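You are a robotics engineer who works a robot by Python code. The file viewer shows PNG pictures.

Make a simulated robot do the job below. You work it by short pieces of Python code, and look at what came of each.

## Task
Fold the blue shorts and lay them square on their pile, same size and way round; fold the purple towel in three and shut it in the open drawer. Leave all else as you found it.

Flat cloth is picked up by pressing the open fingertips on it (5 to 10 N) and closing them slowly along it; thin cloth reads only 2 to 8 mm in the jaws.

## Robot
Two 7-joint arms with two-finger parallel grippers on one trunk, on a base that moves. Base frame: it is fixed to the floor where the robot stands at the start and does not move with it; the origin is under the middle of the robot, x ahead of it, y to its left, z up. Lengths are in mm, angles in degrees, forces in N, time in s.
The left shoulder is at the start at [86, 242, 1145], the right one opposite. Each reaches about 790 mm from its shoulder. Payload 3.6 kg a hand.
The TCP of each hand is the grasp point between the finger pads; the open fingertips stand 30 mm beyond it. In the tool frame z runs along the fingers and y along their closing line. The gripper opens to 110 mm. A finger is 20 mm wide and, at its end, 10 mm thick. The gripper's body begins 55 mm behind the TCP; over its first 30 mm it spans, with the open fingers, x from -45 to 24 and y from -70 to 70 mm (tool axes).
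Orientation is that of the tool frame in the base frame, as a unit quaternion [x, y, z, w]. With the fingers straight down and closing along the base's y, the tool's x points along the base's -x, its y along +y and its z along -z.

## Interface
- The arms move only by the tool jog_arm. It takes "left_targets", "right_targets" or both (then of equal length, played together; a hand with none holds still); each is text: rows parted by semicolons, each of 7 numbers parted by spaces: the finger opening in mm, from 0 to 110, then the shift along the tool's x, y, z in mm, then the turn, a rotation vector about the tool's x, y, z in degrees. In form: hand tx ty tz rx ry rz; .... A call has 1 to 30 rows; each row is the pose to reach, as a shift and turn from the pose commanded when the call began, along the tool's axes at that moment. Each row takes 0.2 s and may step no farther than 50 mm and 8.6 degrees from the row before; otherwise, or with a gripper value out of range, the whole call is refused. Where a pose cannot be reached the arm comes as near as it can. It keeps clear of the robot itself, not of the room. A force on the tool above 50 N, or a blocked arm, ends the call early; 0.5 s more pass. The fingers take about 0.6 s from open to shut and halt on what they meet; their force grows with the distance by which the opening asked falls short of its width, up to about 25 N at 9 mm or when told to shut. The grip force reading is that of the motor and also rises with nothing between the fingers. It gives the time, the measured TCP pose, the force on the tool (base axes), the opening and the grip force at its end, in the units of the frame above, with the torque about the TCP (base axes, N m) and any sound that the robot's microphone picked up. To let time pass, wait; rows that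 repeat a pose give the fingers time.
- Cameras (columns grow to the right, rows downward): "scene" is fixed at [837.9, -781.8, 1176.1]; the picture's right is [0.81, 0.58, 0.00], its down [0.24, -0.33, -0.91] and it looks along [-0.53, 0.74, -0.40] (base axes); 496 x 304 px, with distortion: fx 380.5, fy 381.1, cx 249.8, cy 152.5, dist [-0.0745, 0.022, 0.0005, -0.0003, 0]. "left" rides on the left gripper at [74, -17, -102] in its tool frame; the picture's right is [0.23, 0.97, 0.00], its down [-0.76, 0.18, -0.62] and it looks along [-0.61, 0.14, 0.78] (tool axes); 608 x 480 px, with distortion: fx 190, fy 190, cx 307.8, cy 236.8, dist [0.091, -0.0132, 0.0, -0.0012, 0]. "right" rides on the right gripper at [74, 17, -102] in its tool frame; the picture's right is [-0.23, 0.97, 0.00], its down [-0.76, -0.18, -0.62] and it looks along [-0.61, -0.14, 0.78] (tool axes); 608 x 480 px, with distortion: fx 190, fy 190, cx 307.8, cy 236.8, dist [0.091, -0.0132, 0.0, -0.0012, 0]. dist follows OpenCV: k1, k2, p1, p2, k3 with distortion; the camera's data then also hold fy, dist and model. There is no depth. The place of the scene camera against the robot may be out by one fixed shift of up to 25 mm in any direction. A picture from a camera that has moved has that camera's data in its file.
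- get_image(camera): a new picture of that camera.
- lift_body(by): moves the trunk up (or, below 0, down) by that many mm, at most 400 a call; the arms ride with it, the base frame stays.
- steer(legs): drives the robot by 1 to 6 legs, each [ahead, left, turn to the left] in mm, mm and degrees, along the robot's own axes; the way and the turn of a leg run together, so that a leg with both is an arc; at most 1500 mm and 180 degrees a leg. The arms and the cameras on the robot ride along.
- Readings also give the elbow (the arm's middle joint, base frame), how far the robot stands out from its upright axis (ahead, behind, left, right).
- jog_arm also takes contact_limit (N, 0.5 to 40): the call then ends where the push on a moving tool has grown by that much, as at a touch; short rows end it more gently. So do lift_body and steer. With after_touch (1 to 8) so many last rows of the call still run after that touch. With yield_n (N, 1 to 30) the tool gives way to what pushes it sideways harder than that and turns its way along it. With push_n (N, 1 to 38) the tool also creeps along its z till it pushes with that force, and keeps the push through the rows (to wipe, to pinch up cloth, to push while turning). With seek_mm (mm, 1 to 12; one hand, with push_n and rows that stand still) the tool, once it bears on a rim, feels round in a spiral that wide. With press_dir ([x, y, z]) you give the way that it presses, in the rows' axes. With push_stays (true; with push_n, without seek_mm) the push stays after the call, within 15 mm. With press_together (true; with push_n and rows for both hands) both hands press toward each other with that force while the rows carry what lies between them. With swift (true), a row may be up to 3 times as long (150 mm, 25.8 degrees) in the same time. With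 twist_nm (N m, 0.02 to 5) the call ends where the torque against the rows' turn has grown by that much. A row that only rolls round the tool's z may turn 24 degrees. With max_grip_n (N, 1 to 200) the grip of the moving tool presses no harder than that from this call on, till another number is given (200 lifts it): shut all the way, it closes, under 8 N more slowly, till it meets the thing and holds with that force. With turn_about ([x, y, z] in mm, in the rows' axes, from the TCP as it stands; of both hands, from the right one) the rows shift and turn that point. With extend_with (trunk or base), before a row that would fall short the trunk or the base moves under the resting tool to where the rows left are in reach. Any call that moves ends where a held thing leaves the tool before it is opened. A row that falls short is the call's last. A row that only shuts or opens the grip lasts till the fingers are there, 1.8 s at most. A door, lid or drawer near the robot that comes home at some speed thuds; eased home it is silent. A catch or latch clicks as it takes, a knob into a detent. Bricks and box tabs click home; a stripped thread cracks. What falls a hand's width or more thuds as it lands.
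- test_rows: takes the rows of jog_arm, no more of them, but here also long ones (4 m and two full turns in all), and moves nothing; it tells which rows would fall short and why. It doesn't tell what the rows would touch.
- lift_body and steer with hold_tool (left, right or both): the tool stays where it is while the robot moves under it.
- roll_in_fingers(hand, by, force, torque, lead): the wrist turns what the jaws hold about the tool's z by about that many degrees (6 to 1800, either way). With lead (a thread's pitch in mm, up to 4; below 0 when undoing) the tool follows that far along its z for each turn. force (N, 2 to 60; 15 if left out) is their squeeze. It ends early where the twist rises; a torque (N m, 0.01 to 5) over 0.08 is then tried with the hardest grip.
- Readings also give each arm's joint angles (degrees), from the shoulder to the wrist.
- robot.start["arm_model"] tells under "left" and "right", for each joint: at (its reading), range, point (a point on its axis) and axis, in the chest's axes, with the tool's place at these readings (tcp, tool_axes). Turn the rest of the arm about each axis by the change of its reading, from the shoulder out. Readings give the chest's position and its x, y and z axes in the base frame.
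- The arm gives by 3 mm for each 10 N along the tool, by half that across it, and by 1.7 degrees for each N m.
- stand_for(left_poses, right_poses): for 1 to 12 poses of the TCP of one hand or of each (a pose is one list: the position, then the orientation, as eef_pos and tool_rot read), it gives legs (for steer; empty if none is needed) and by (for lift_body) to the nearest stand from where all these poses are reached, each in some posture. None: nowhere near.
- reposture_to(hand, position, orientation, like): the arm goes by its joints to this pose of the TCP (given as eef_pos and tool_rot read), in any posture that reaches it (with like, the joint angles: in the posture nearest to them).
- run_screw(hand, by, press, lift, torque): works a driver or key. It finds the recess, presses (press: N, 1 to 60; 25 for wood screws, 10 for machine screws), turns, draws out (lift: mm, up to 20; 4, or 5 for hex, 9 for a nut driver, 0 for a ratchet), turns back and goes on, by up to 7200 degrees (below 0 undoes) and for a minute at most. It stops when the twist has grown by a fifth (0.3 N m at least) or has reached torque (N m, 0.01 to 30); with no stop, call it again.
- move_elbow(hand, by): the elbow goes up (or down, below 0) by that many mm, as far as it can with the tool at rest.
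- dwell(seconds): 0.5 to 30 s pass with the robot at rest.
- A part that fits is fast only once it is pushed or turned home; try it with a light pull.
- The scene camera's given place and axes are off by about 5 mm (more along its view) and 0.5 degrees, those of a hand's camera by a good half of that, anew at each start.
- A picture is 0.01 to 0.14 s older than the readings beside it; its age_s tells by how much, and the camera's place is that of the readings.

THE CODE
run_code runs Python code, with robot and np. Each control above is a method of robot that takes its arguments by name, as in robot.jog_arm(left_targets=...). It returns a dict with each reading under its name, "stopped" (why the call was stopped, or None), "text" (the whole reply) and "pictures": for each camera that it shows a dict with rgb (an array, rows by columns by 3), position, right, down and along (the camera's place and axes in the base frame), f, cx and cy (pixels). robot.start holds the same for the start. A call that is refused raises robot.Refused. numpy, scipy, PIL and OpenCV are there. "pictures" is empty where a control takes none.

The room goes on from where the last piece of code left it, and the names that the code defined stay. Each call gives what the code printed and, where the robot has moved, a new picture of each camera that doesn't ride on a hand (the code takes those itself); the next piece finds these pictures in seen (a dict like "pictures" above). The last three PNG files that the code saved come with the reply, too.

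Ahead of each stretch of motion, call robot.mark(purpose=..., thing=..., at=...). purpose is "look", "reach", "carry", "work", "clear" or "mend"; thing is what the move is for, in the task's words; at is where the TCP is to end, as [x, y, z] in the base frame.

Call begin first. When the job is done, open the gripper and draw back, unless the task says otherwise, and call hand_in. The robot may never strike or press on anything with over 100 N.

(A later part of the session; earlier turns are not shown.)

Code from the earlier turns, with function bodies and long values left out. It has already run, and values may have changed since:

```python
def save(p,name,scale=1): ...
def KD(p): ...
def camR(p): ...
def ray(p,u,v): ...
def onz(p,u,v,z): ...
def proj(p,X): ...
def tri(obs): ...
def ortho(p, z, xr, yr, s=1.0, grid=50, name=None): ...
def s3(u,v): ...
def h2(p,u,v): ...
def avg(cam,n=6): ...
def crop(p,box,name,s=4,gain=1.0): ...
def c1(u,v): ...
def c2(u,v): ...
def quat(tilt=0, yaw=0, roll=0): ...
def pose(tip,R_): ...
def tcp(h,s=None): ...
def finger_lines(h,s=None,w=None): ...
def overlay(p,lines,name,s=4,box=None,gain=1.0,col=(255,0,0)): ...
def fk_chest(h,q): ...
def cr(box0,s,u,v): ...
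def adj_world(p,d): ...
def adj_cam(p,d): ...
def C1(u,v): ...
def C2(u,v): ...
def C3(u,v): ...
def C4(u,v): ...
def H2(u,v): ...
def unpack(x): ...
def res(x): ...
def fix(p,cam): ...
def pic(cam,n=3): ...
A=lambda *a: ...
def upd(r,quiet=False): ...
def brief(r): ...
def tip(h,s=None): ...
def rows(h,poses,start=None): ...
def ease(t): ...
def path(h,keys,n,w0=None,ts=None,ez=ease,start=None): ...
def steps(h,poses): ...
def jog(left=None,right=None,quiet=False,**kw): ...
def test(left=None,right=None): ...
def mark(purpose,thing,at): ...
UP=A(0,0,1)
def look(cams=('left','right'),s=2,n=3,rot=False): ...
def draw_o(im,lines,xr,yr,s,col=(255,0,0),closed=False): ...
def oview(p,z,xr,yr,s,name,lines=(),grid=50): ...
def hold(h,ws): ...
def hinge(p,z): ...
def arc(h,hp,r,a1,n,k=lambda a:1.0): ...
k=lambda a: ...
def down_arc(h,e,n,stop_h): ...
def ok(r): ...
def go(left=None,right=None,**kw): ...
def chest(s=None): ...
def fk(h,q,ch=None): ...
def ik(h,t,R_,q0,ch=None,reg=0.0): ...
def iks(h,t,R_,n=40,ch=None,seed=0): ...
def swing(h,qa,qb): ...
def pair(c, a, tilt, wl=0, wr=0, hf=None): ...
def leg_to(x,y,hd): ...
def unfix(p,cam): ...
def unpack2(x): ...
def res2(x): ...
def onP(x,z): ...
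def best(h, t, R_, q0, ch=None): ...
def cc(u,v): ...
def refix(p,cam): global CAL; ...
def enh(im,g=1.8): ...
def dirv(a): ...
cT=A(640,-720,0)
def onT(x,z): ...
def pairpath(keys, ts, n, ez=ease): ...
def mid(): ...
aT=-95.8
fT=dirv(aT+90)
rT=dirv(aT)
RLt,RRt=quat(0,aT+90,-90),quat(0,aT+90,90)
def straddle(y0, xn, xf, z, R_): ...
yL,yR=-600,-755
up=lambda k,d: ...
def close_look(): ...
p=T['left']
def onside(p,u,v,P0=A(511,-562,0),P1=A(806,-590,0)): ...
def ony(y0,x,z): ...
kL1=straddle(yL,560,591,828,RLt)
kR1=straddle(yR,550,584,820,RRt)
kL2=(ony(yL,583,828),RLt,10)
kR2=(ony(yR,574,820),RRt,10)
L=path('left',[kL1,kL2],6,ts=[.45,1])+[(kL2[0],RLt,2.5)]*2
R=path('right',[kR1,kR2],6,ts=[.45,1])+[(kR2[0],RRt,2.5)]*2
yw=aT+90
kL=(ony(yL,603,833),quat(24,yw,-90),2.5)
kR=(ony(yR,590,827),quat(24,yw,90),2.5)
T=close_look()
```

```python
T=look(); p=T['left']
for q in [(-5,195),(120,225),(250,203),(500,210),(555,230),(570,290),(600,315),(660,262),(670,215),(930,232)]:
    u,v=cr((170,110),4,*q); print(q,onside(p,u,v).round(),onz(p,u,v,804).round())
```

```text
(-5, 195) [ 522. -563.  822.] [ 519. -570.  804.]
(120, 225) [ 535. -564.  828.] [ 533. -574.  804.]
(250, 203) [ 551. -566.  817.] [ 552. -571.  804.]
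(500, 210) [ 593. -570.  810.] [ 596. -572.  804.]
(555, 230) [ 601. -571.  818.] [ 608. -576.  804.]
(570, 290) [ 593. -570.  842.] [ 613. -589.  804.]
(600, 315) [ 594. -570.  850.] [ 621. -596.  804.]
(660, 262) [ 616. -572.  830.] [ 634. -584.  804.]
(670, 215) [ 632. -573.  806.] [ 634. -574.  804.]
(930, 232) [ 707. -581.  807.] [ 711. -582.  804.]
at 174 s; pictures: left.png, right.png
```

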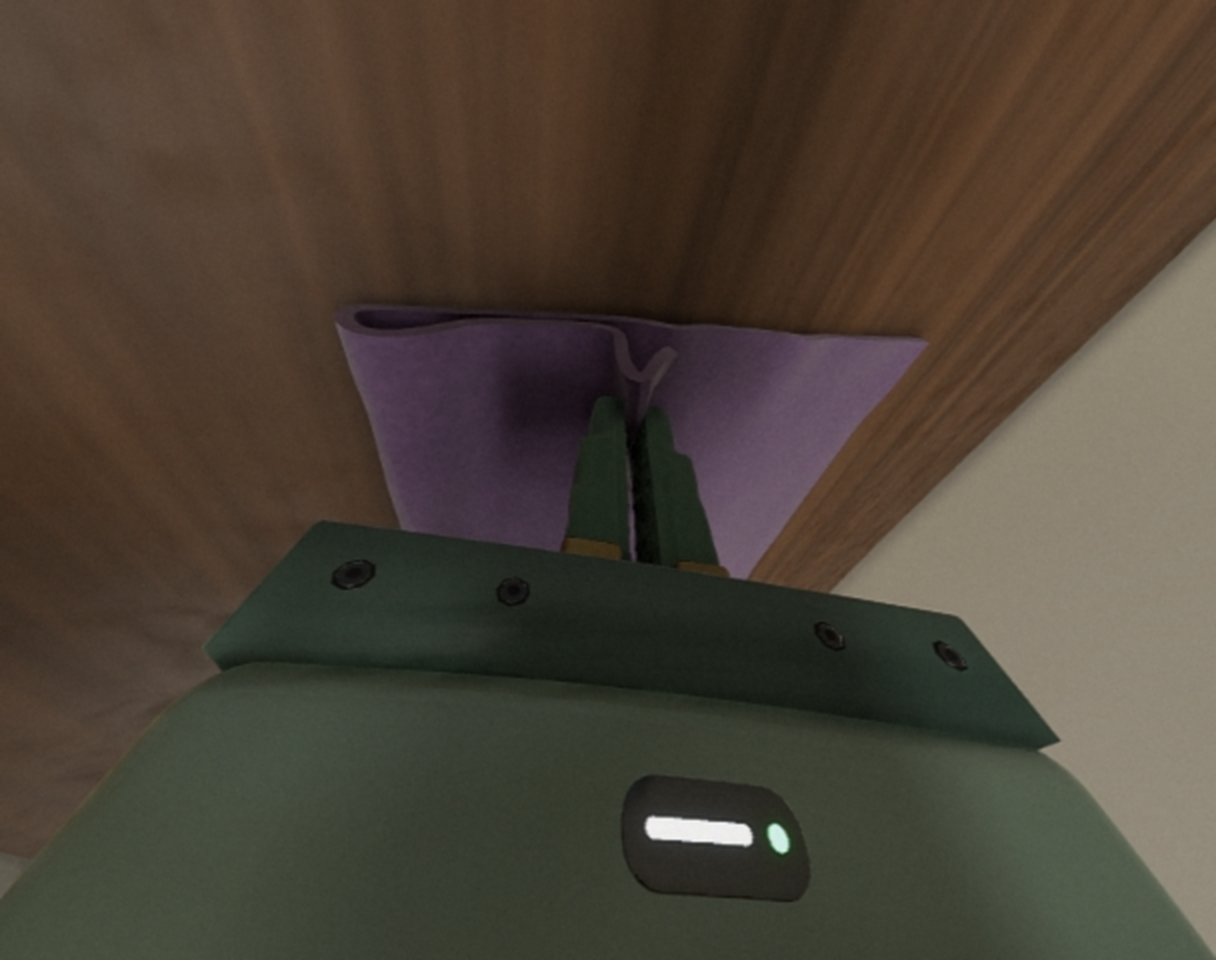

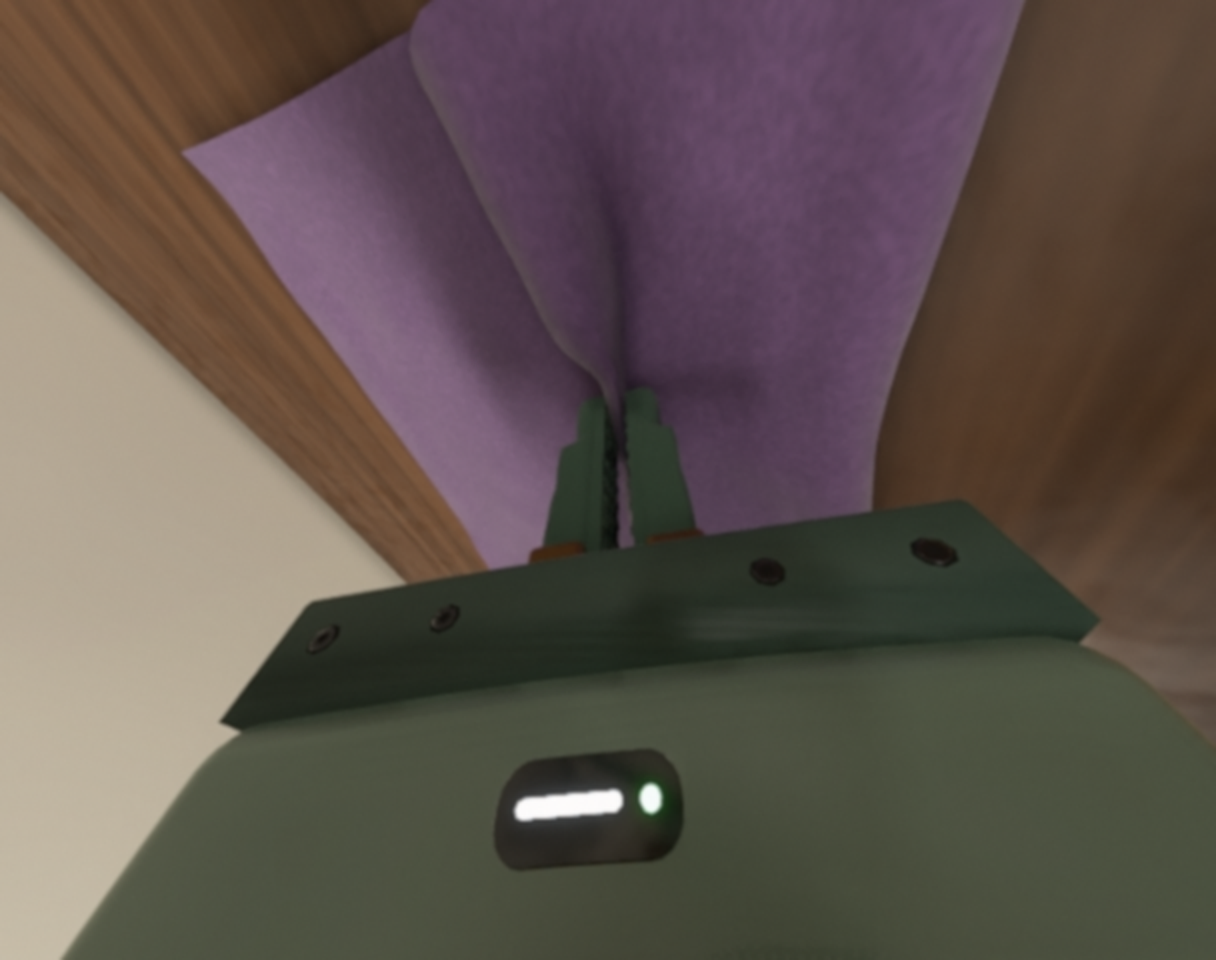

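```python
kL=[(ony(yL,603,820),quat(14,yw,-90),2.5),(ony(yL,607,812.5),RLt,2.5)]
kR=[(ony(yR,591,816),quat(14,yw,90),2.5),(ony(yR,597,809.5),RRt,2.5)]
mark('mend','purple towel',kL[-1][0]+30*UP)
go(path('left',kL,7,ts=[.5,1]),path('right',kR,7,ts=[.5,1]))
T=close_look()
```

```text
L steps (np.float64(4.3), np.float64(4.7))
R steps (np.float64(4.7), np.float64(4.7))
every row is in reach
t 176.3 stopped: None
  left [606.7, -601.5, 844.8] tip [ 606.6 -601.6  814.8] F [-0.5, 0.9, 4.0] w 5.6 g 10.5 q [80, 34, -84, 105, 106, -108, 13]
  right [596.2, -754.4, 842.2] tip [ 596.3 -754.2  812.2] F [-2.7, 1.9, 8.7] w 5.9 g 7.8 q [94, 16, -103, 95, -124, 90, 146]
  | left joints allow a turn about the tool's z of: [190.0, -160.0] | right joints allow a turn about the tool's z of: [50.0, -320.0] | robot x, y, heading: [139.5, -694.7, -3.9] | chest position: [201.5, -701.7, 1148.9]
at 176 s; pictures: scene, c1.png, c2.png
```

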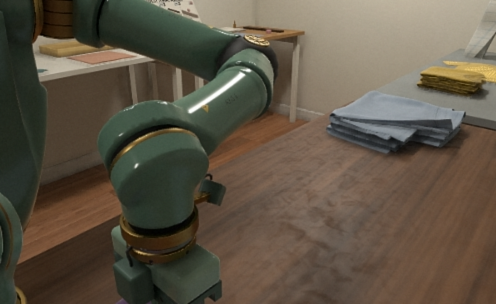

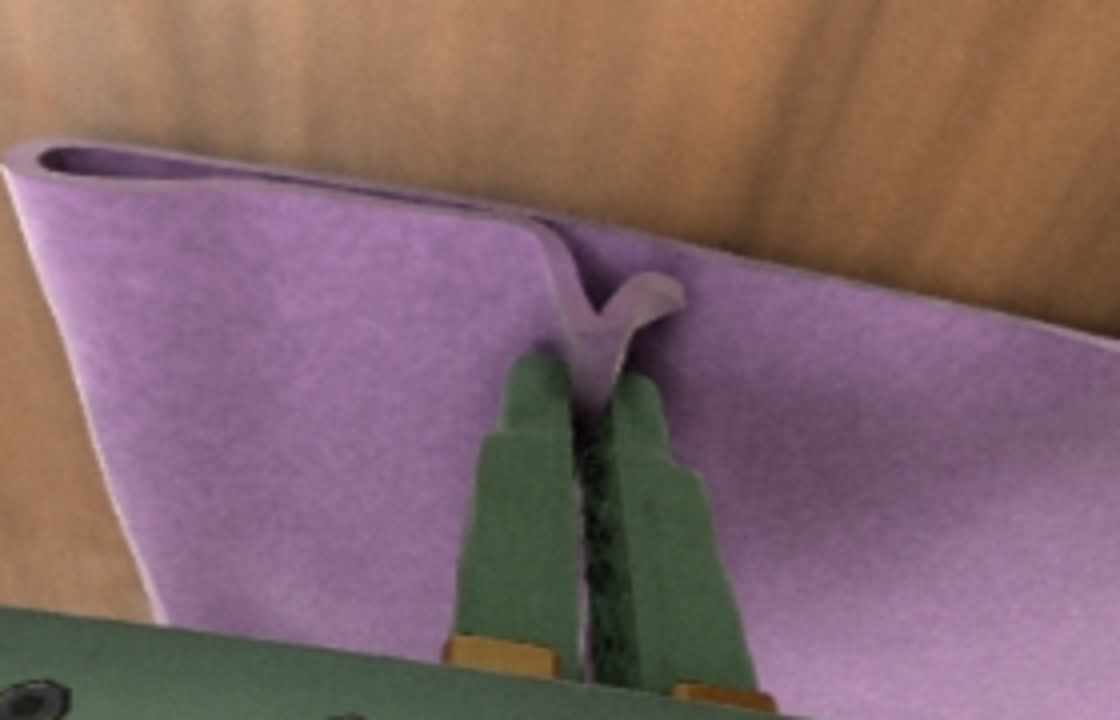

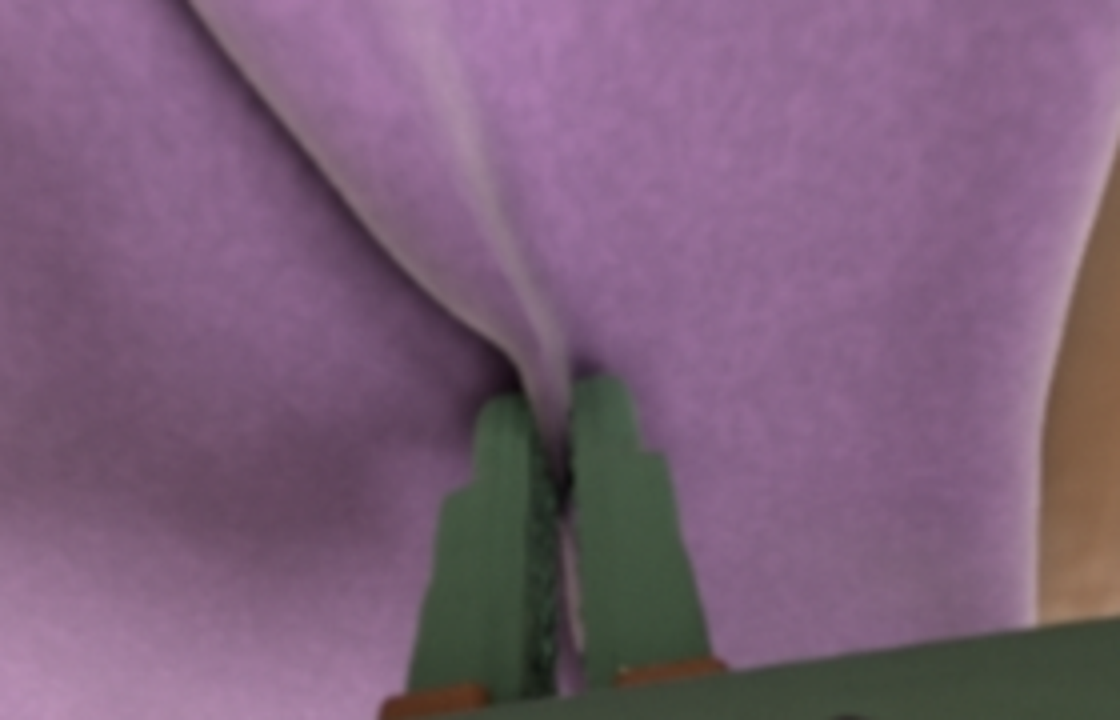

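```python
def seq(y0,x,zs,ws,R_,dx=None):
    dx=dx if dx is not None else [0]*len(zs)
    return [(ony(y0,x+d,z),R_,w) for z,w,d in zip(zs,ws,dx)]
ws=[10,10,14,19,25,31,37,42,46]; dx=[0,0,1,2,3,4,5,6,7]
L=seq(yL,607,[811,809,808.5,808,808,808,808,808,808],ws,RLt,dx)
R=seq(yR,597,[808,806,805.5,805,805,805,805,805,805],ws,RRt,dx)
mark('mend','purple towel',L[-1][0]+30*UP)
go(L,R)
T=close_look()
```

```text
L steps (np.float64(3.9), np.float64(0.2))
R steps (np.float64(4.3), np.float64(0.4))
every row is in reach
t 178.5 stopped: None
  left [613.0, -601.0, 838.0] tip [ 612.9 -601.   808. ] F [-0.7, -0.2, 4.2] w 45.8 g 0.4 q [79, 33, -84, 103, 105, -107, 12]
  right [603.3, -755.2, 834.3] tip [ 603.1 -755.4  804.3] F [-3.8, 2.7, 9.0] w 46.1 g 0.7 q [94, 14, -103, 92, -124, 90, 144]
  | left joints allow a turn about the tool's z of: [190.0, -160.0] | right joints allow a turn about the tool's z of: [50.0, -320.0] | robot x, y, heading: [139.5, -694.7, -3.9] | chest position: [201.4, -701.7, 1148.9]
at 178 s; pictures: scene, c1.png, c2.png
```

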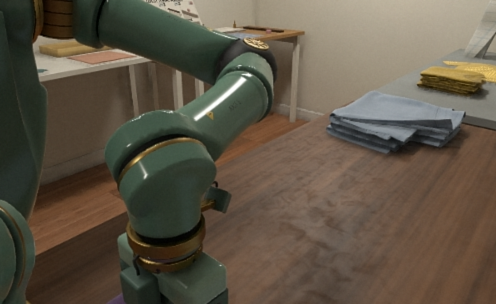

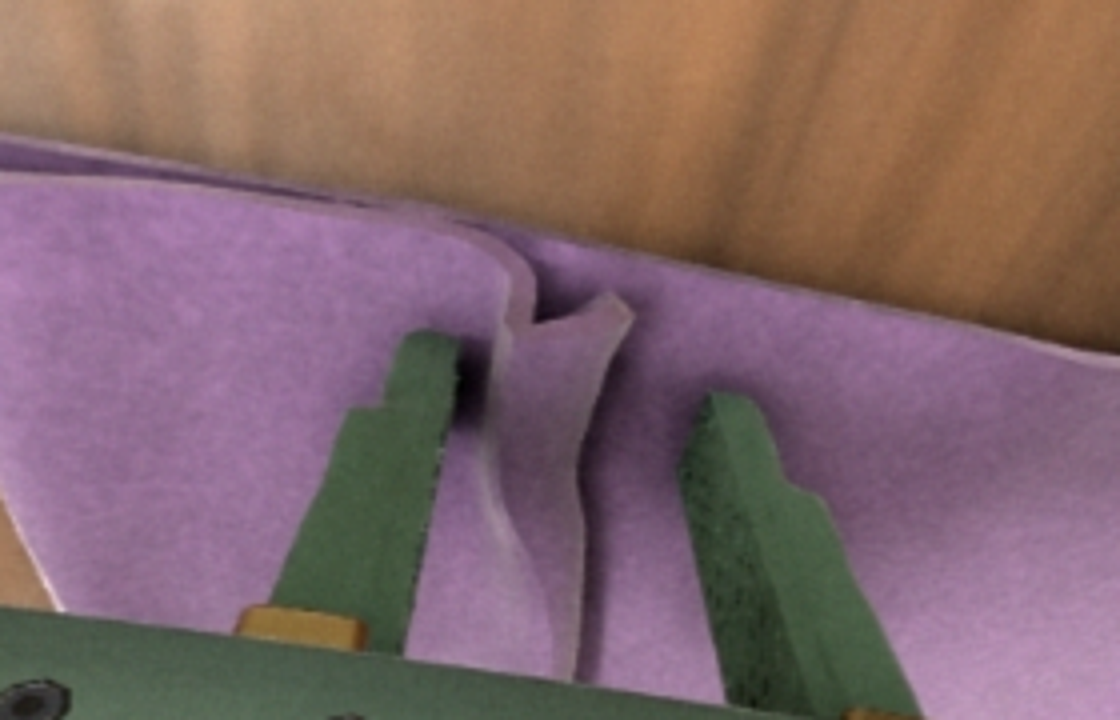

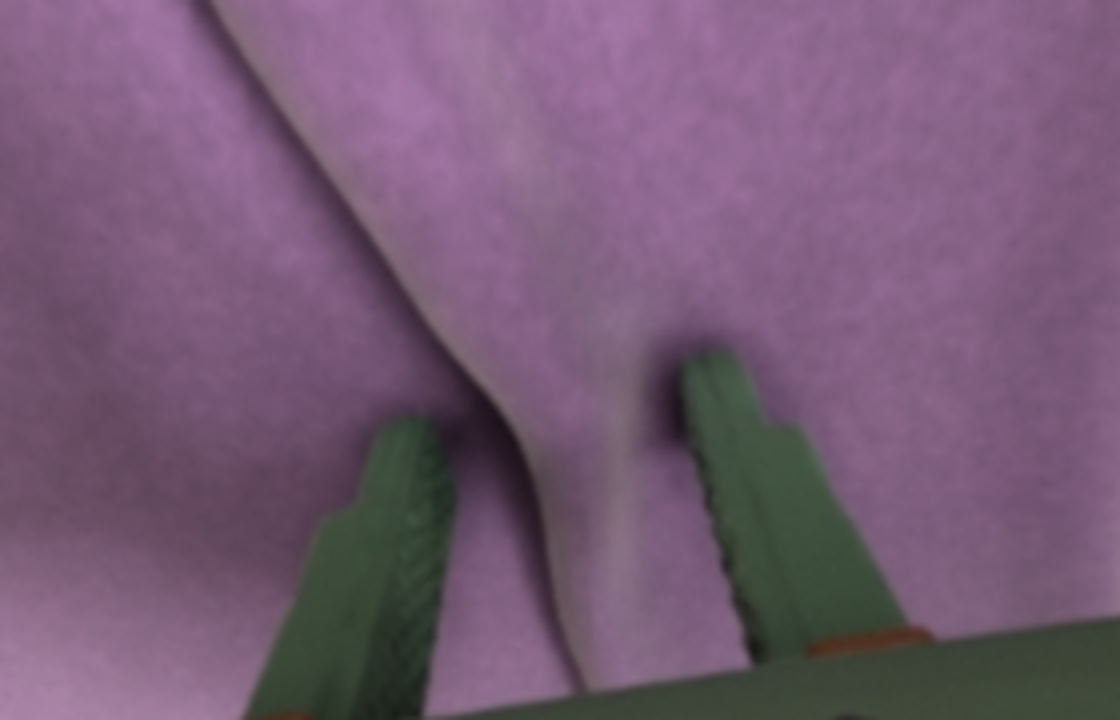

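```python
T=look(); p=T['left']
for q in [(440,222),(505,255),(522,290),(515,330),(560,322),(620,308),(600,370),(578,480),(580,600),(575,680),(490,400),(490,480),(540,570)]:
    u,v=cr((170,110),4,*q); print(q,onside(p,u,v).round(),onz(p,u,v,808).round(),onz(p,u,v,830).round())
crop(p,(265,150,365,290),'c1.png',7,1.9)
```

```text
(440, 222) [ 587. -569.  806.] [ 587. -568.  808.] [ 589. -561.  830.]
(505, 255) [ 598. -570.  814.] [ 598. -572.  808.] [ 598. -564.  830.]
(522, 290) [ 601. -571.  826.] [ 601. -578.  808.] [ 601. -569.  830.]
(515, 330) [ 601. -570.  839.] [ 600. -585.  808.] [ 601. -575.  830.]
(560, 322) [ 607. -571.  834.] [ 608. -583.  808.] [ 607. -573.  830.]
(620, 308) [ 616. -572.  825.] [ 618. -579.  808.] [ 615. -570.  830.]
(600, 370) [ 612. -572.  846.] [ 617. -591.  808.] [ 614. -580.  830.]
(578, 480) [ 609. -571.  871.] [ 616. -617.  808.] [ 613. -601.  830.]
(580, 600) [ 608. -571.  888.] [ 621. -651.  808.] [ 618. -629.  830.]
(575, 680) [ 608. -571.  897.] [ 624. -679.  808.] [ 620. -653.  830.]
(490, 400) [ 599. -570.  859.] [ 597. -600.  808.] [ 598. -587.  830.]
(490, 480) [ 600. -570.  874.] [ 598. -619.  808.] [ 599. -603.  830.]
(540, 570) [ 605. -571.  885.] [ 611. -643.  808.] [ 609. -622.  830.]
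at 178 s; pictures: left.png, right.png, c1.png
```

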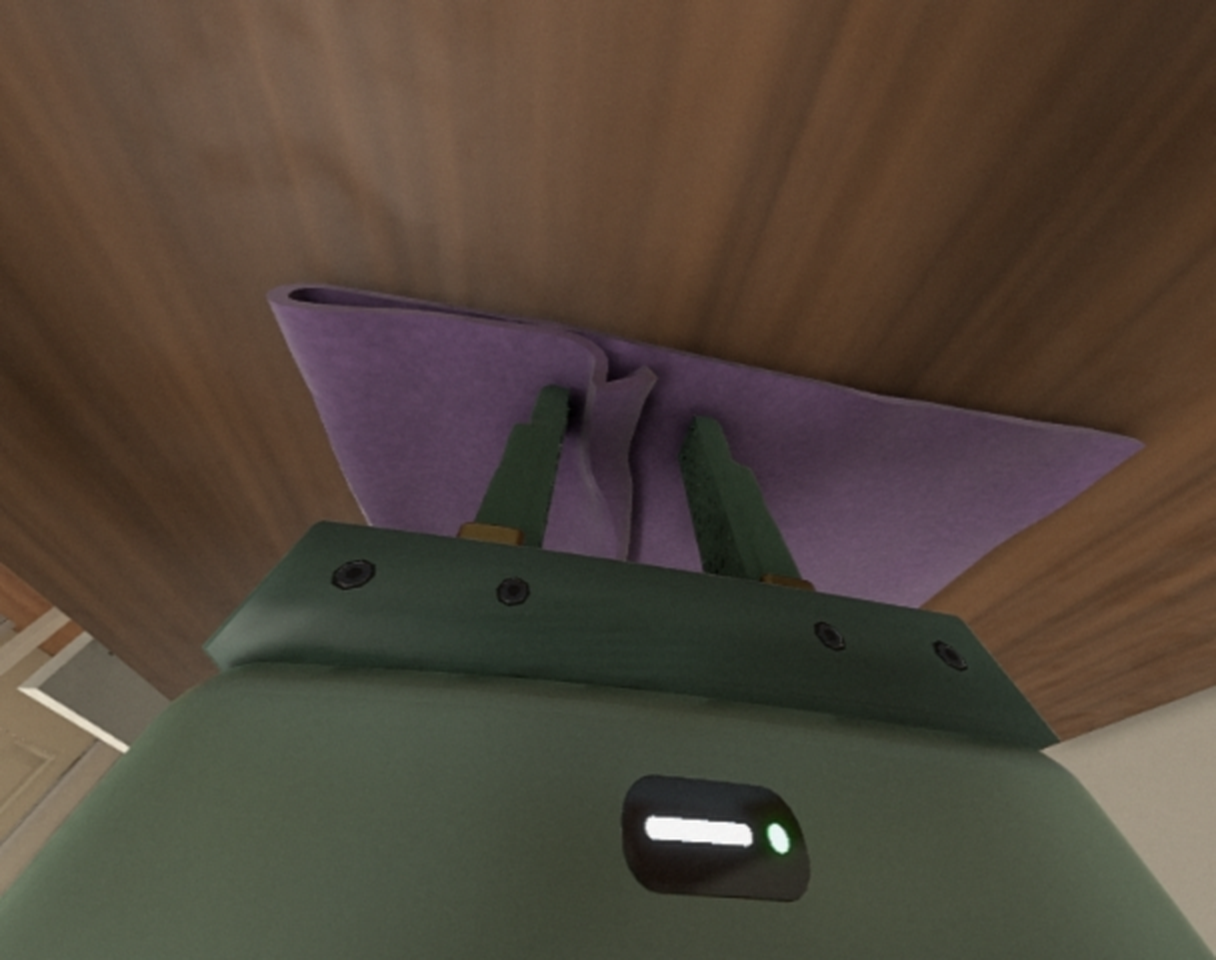

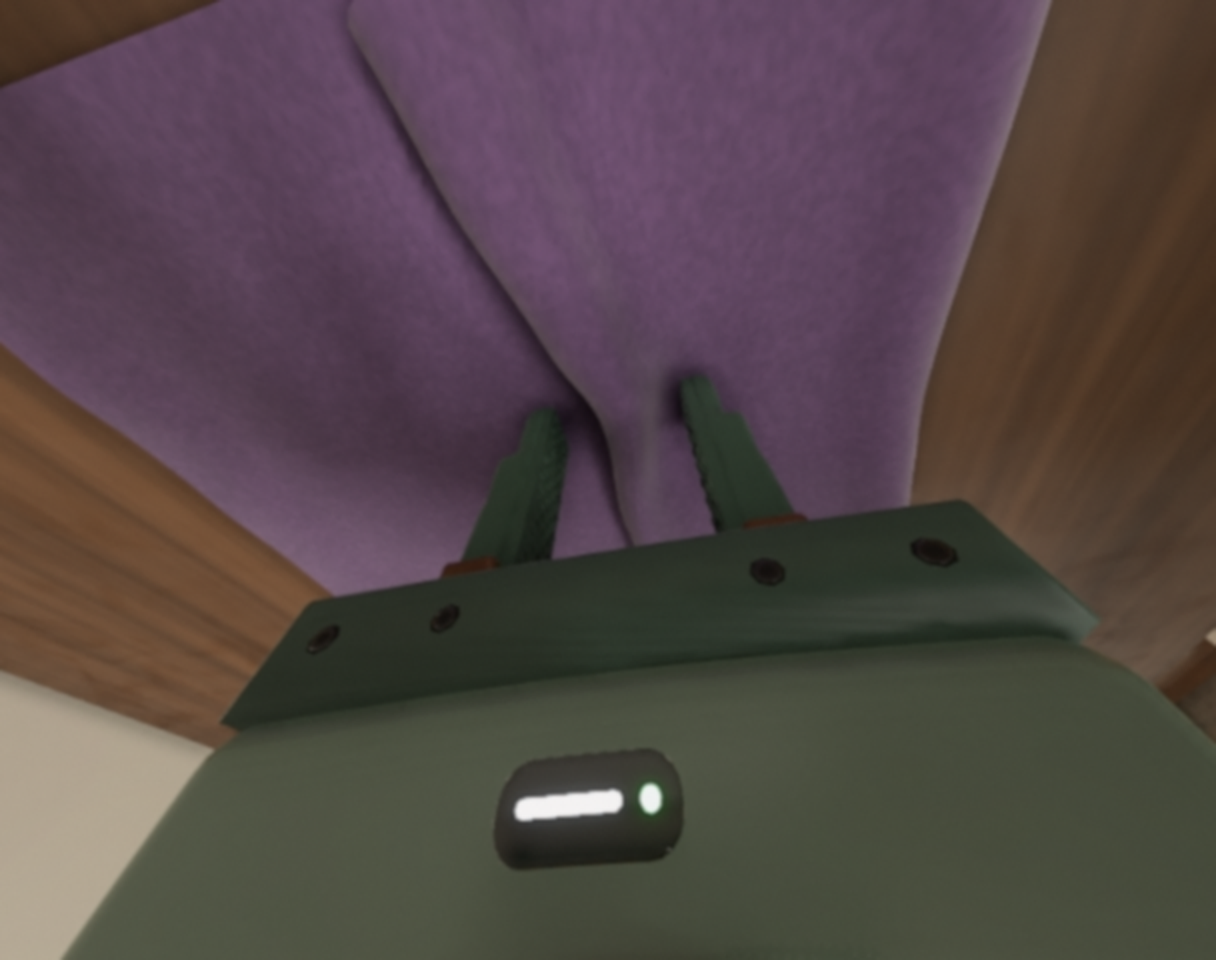

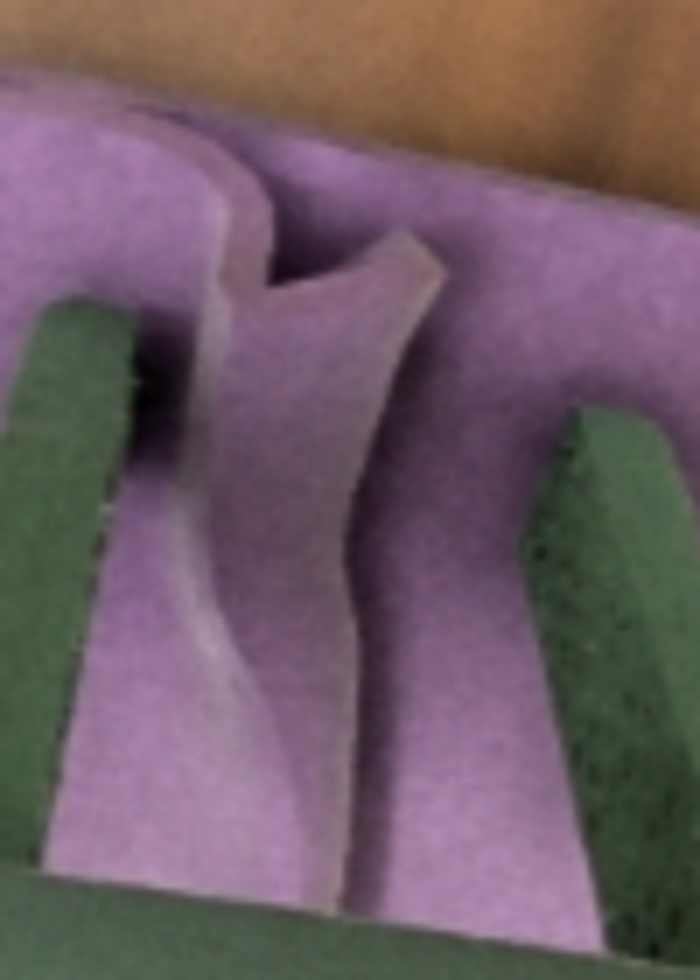

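```python
def txy(P,y0): 
    d=P-A(600,y0,P[2]); return np.array([600+d@fT, -(d@rT), P[2]]).round(1)
p=T['right']; print(p['position'].round(), T['left']['position'].round())
for q in [(655,400),(655,450),(655,500),(635,340),(610,280),(595,410),(612,470),(625,530),(560,370),(500,290),(430,180),(350,20),(915,430),(945,320),(1050,5)]:
    print(q,[txy(onz(p,*H2(*q),z),yR) for z in (806,825)])
p=T['left']
for q in [(592,385),(588,420),(585,450),(595,490),(610,515),(650,375),(637,430),(630,480),(630,550),(272,295),(365,520),(1142,442)]:
    print(q,[txy(onz(p,*H2(*q),z),yL) for z in (810,835)])
crop(T['right'],(250,130,380,280),'c2.png',7,1.9)
```

```text
[ 582. -825.  933.] [ 601. -526.  934.]
(655, 400) [array([589.3,  -4.9, 806. ]), array([589.2, -14.9, 825. ])]
(655, 450) [array([592.9,  17. , 806. ]), array([592.3,   3.8, 825. ])]
(655, 500) [array([597.3,  43.8, 806. ]), array([596.1,  26.6, 825. ])]
(635, 340) [array([592.2, -27.8, 806. ]), array([591.8, -34.4, 825. ])]
(610, 280) [array([596.1, -46.6, 806. ]), array([595.1, -50.3, 825. ])]
(595, 410) [array([611.8,  -6. , 806. ]), array([608.4, -15.8, 825. ])]
(612, 470) [array([612.1,  23. , 806. ]), array([608.7,   8.8, 825. ])]
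(625, 530) [array([614.4,  59.6, 806. ]), array([610.7,  40. , 825. ])]
(560, 370) [array([619.5, -23.6, 806. ]), array([615. , -30.8, 825. ])]
(500, 290) [array([629.1, -51.1, 806. ]), array([623.1, -54.2, 825. ])]
(430, 180) [array([635.5, -77.8, 806. ]), array([628.6, -76.8, 825. ])]
(350, 20) [array([ 637.5, -103.4,  806. ]), array([630.3, -98.6, 825. ])]
(915, 430) [array([497.1,  30.6, 806. ]), array([510.9,  15.3, 825. ])]
(945, 320) [array([498.5, -10.2, 806. ]), array([512.1, -19.3, 825. ])]
(1050, 5) [array([498., -72., 806.]), array([511.6, -71.9, 825. ])]
(592, 385) [array([597.1,  15. , 810. ]), array([596.4,  26.9, 835. ])]
(588, 420) [array([598.2,   1. , 810. ]), array([597.2,  15.6, 835. ])]
(585, 450) [array([599.3, -12.7, 810. ]), array([598.1,   4.7, 835. ])]
(595, 490) [array([607.1, -32.4, 810. ]), array([604.3, -11. , 835. ])]
(610, 515) [array([616.5, -45.6, 810. ]), array([611.8, -21.5, 835. ])]
(650, 375) [array([615.9,  23. , 810. ]), array([611.4,  33.3, 835. ])]
(637, 430) [array([6.171e+02, 8.000e-01, 8.100e+02]), array([612.3,  15.5, 835. ])]
(630, 480) [array([620.4, -23.6, 810. ]), array([615.,  -4., 835.])]
(630, 550) [array([631.1, -66.8, 810. ]), array([623.5, -38.5, 835. ])]
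(272, 295) [array([502.6,  20.5, 810. ]), array([520.8,  31.2, 835. ])]
(365, 520) [array([511., -72., 810.]), array([527.5, -42.7, 835. ])]
(1142, 442) [array([791.5,  33.4, 810. ]), array([751.6,  41.6, 835. ])]
at 178 s; pictures: c2.png
```

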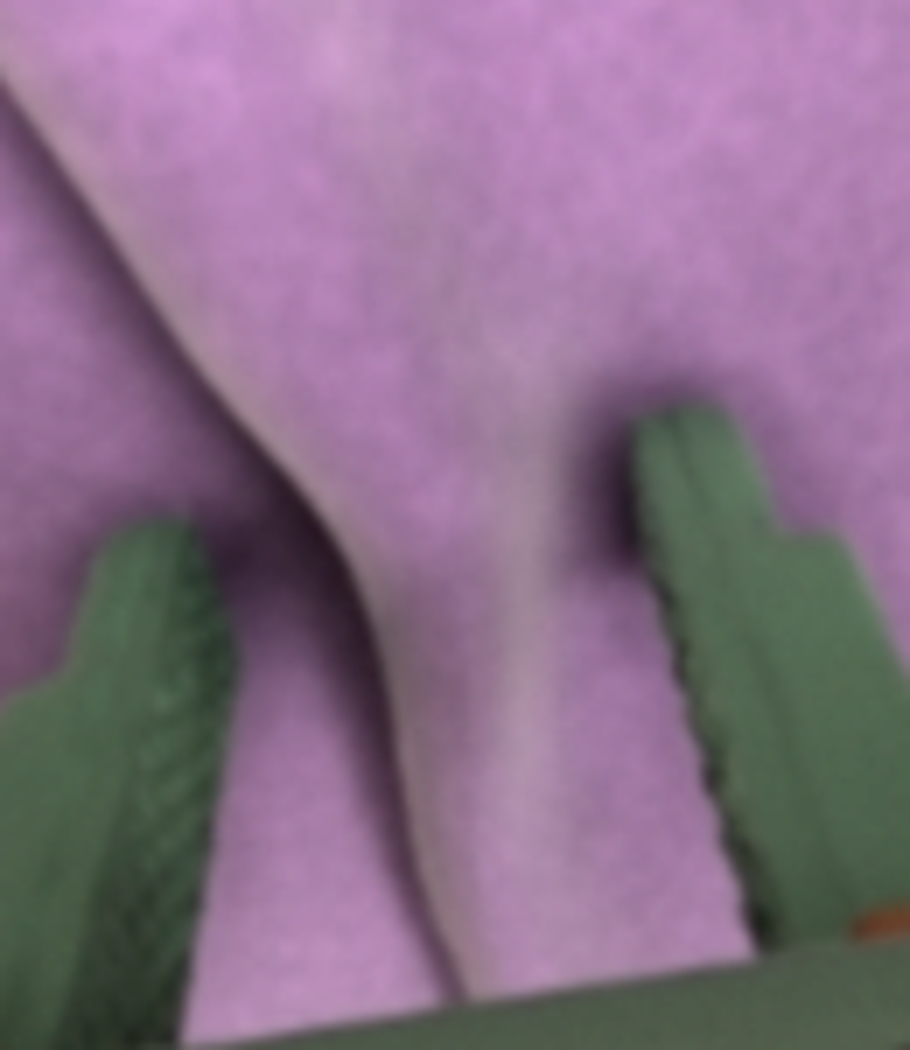

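```python
kL=[straddle(yL,586,632,832,RLt),straddle(yL,570,616,846,RLt),straddle(yL,551,597,841,RLt),straddle(yL,556,602,826,RLt),straddle(yL,552,598,809,RLt)]
kR=[straddle(yR,579,625,826,RRt),straddle(yR,564,610,838,RRt),straddle(yR,546,592,833,RRt),straddle(yR,550,596,821,RRt),straddle(yR,547,593,806,RRt)]
mark('mend','purple towel',kL[-1][0]+30*UP)
ts=[.18,.33,.5,.72,1]
go(path('left',kL,12,ts=ts),path('right',kR,12,ts=ts))
T=close_look()
```

```text
L steps (np.float64(14.7), np.float64(0.1))
R steps (np.float64(13.4), np.float64(0.2))
every row is in reach
t 181.3 stopped: None
  left [577.3, -597.6, 839.6] tip [ 577.6 -597.5  809.6] F [2.6, 1.0, 6.8] w 45.8 g 0.3 q [79, 36, -86, 112, 104, -107, 18]
  right [572.5, -752.3, 836.6] tip [ 572.9 -752.3  806.6] F [-0.5, 2.3, 10.7] w 45.9 g 0.5 q [93, 16, -103, 100, -128, 91, 151]
  | left joints allow a turn about the tool's z of: [210.0, -160.0] | right joints allow a turn about the tool's z of: [40.0, -330.0] | robot x, y, heading: [139.6, -694.7, -3.9] | chest position: [201.7, -701.7, 1149.1]
at 181 s; pictures: scene, c1.png, c2.png
```

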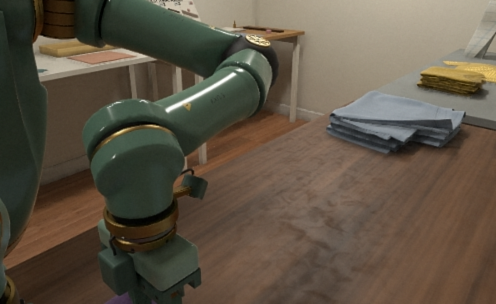

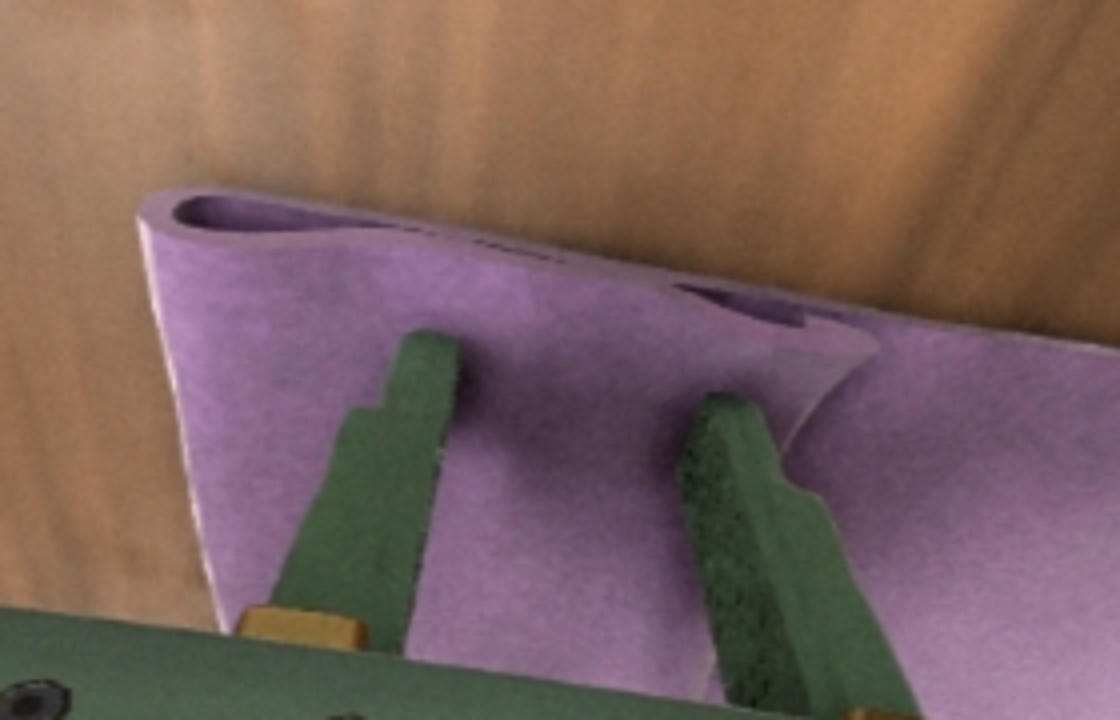

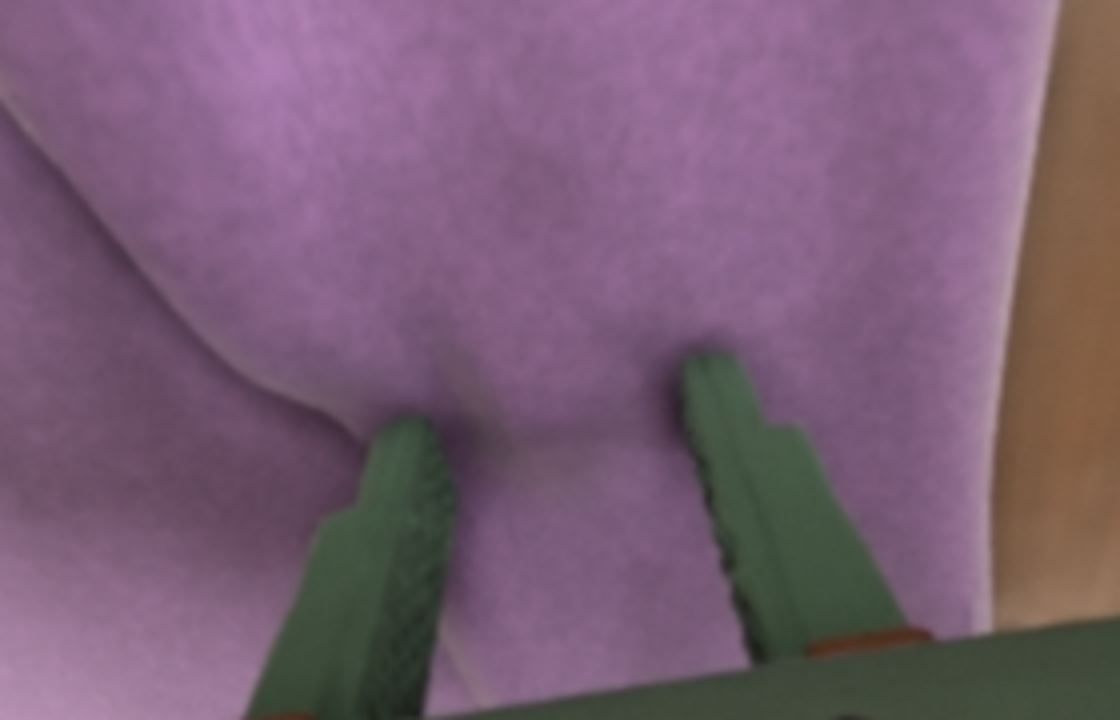

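```python
Cc=A(803,-588,0); Dc=A(771,-885,0)
gC=Cc-24*fT+20*rT; gD=Dc-24*fT-20*rT
print(gC,gD)
kL=[(tip('left')+A(8,0,28),RLt,44),(gC-60*fT+860*UP,RLt,34),(gC+828*UP,RLt,32)]
kR=[(tip('right')+A(8,-4,28),RRt,44),(gD-60*fT-25*rT+857*UP,RRt,34),(gD+825*UP,RRt,32)]
mark('reach','purple towel',gC+835*UP)
ts=[.2,.68,1]
go(path('left',kL,10,ts=ts),path('right',kR,10,ts=ts))
T=look()
```

```text
[ 777.10173704 -605.47226304    0.        ] [ 749.14398893 -862.67703469    0.        ]
L steps (np.float64(42.1), np.float64(0.3))
R steps (np.float64(42.5), np.float64(0.4))
every row is in reach
t 183.8 stopped: None
  left [775.9, -604.0, 854.1] tip [ 775.7 -603.9  824.1] F [0.5, 0.9, -0.3] w 32.6 g 0.0 q [84, 13, -76, 50, 105, -107, -22]
  right [747.5, -863.3, 850.2] tip [ 747.3 -863.2  820.2] F [-2.8, 2.0, 3.2] w 33.0 g 0.0 q [95, 14, -102, 55, -113, 91, 106]
  | left joints allow a turn about the tool's z of: [150.0, -200.0] | right joints allow a turn about the tool's z of: [70.0, -280.0] | robot x, y, heading: [139.5, -694.7, -3.9] | chest position: [202.0, -701.6, 1149.8]
at 184 s; pictures: scene, left.png, right.png
```

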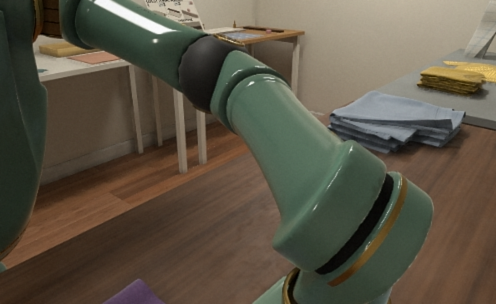

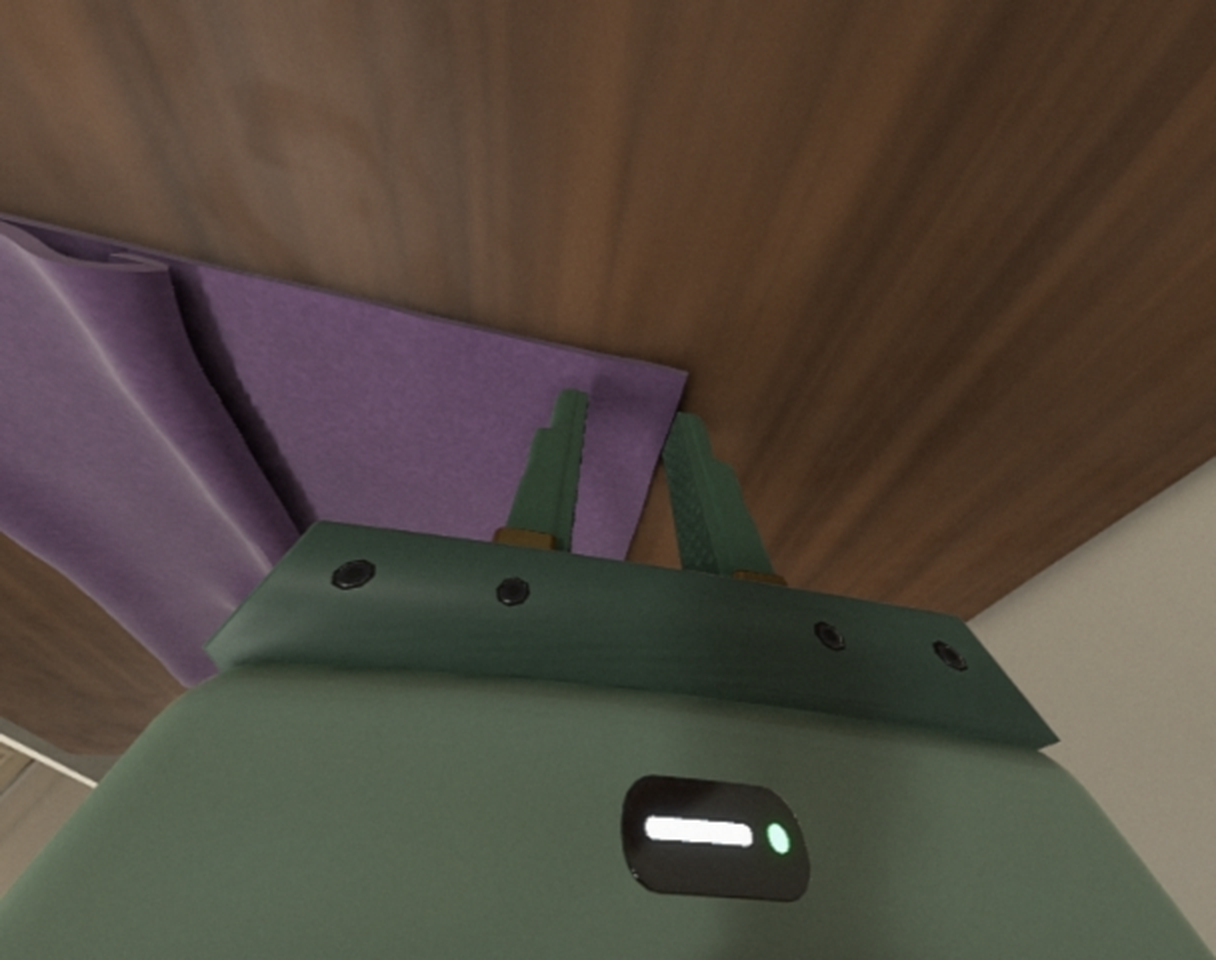

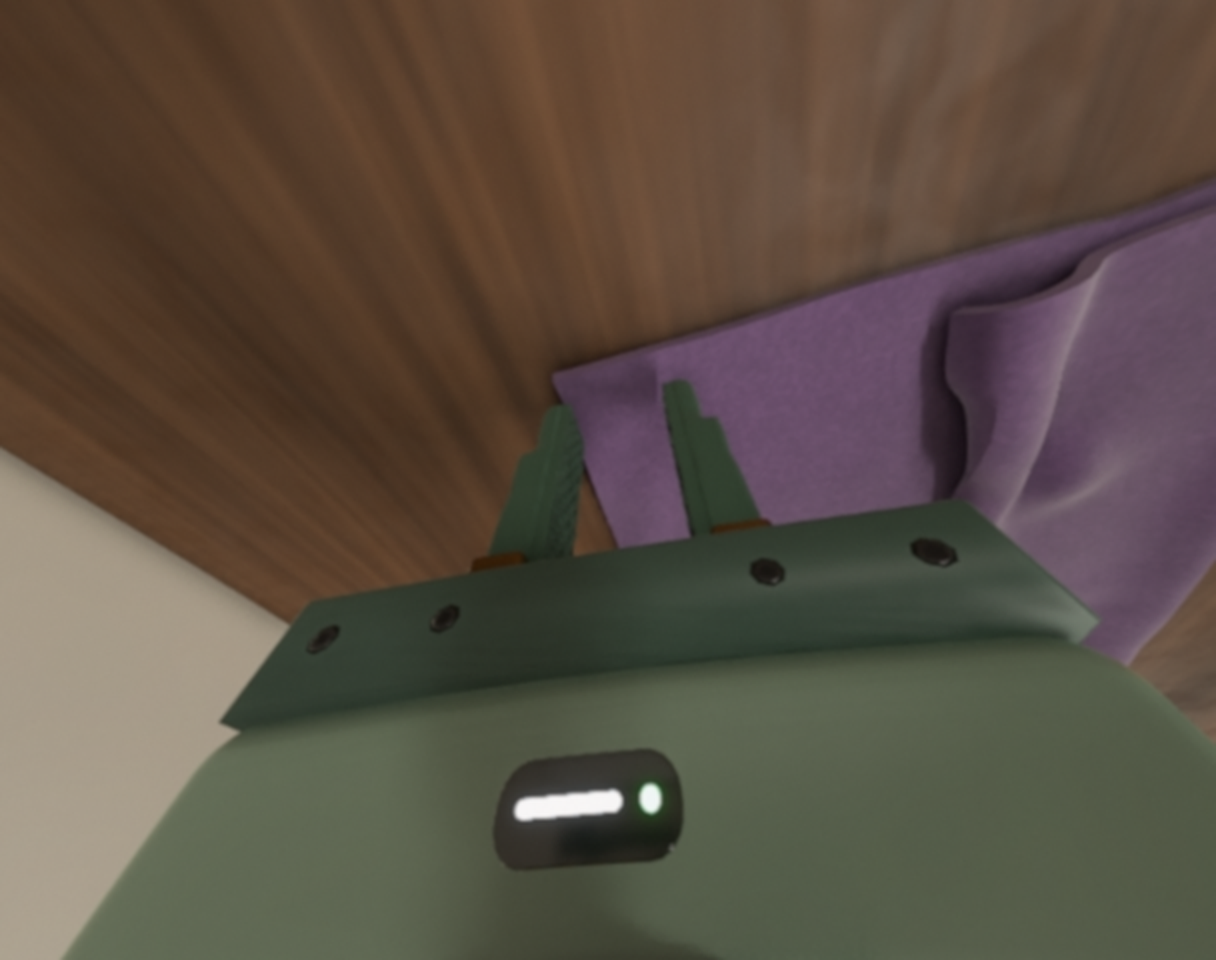

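```python
def tw(P):
    d=P-A(cT[0],cT[1],P[2]); return np.array([640+d@fT,-(d@rT),P[2]]).round(1)
def fw(x,e,z): return A(cT[0],cT[1],z)+fT*(x-640)-rT*e
print(cT, 'tips',tw(tip('left')),tw(tip('right')))
p=T['left']
for q in [(688,373),(665,445),(628,555),(400,307),(168,268),(112,255),(215,390),(305,530),(0,530),(100,600),(185,685)]:
    print('L',q,[tw(onz(p,*H2(*q),z)) for z in (805,815)])
p=T['right']
for q in [(552,375),(585,460),(618,546),(800,303),(950,313),(946,370),(966,420),(955,490),(1110,250),(1215,565),(1130,660)]:
    print('R',q,[tw(onz(p,*H2(*q),z)) for z in (802,812)])
crop(T['left'],(250,160,390,290),'c1.png',6,1.7); crop(T['right'],(240,160,380,290),'c2.png',6,1.5)
```

```text
[ 640. -720.    0.] tips [763.2 129.2 824.1] [ 761.2 -131.6  820.2]
L (688, 373) [array([784.6, 147.4, 805. ]), array([781.8, 151.2, 815. ])]
L (665, 445) [array([786. , 112.5, 805. ]), array([783.1, 118.7, 815. ])]
L (628, 555) [array([787.8,  34.3, 805. ]), array([784.8,  45.9, 815. ])]
L (400, 307) [array([677.2, 146.6, 805. ]), array([681.8, 150.4, 815. ])]
L (168, 268) [array([609.2, 140.2, 805. ]), array([618.4, 144.5, 815. ])]
L (112, 255) [array([595., 140., 805.]), array([605.3, 144.3, 815. ])]
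L (215, 390) [array([605.5,  96. , 805. ]), array([615. , 103.3, 815. ])]
L (305, 530) [array([617.4,  17.5, 805. ]), array([626.1,  30.2, 815. ])]
L (0, 530) [array([483.8, -11. , 805. ]), array([501.7,   3.6, 815. ])]
L (100, 600) [array([496.7, -67.9, 805. ]), array([513.7, -49.3, 815. ])]
L (185, 685) [array([ 498.8, -177.4,  805. ]), array([ 515.6, -151.3,  815. ])]
R (552, 375) [array([ 786.1, -146.4,  802. ]), array([ 783.5, -150.3,  812. ])]
R (585, 460) [array([ 785.3, -102.4,  802. ]), array([ 782.6, -109.3,  812. ])]
R (618, 546) [array([784. , -38.7, 802. ]), array([781.5, -50. , 812. ])]
R (800, 303) [array([ 691.6, -150.4,  802. ]), array([ 695.4, -154.1,  812. ])]
R (950, 313) [array([ 641.5, -133.2,  802. ]), array([ 648.7, -138.1,  812. ])]
R (946, 370) [array([ 636.5, -110.4,  802. ]), array([ 644. , -116.8,  812. ])]
R (966, 420) [array([622.4, -83.9, 802. ]), array([631. , -92.1, 812. ])]
R (955, 490) [array([615.3, -41.9, 802. ]), array([624.4, -53. , 812. ])]
R (1110, 250) [array([ 601.4, -141.1,  802. ]), array([ 611.4, -145.4,  812. ])]
R (1215, 565) [array([475.8,  45.9, 802. ]), array([494.3,  28.8, 812. ])]
R (1130, 660) [array([464.4, 154.2, 802. ]), array([483.8, 129.7, 812. ])]
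at 184 s; pictures: c1.png, c2.png
```

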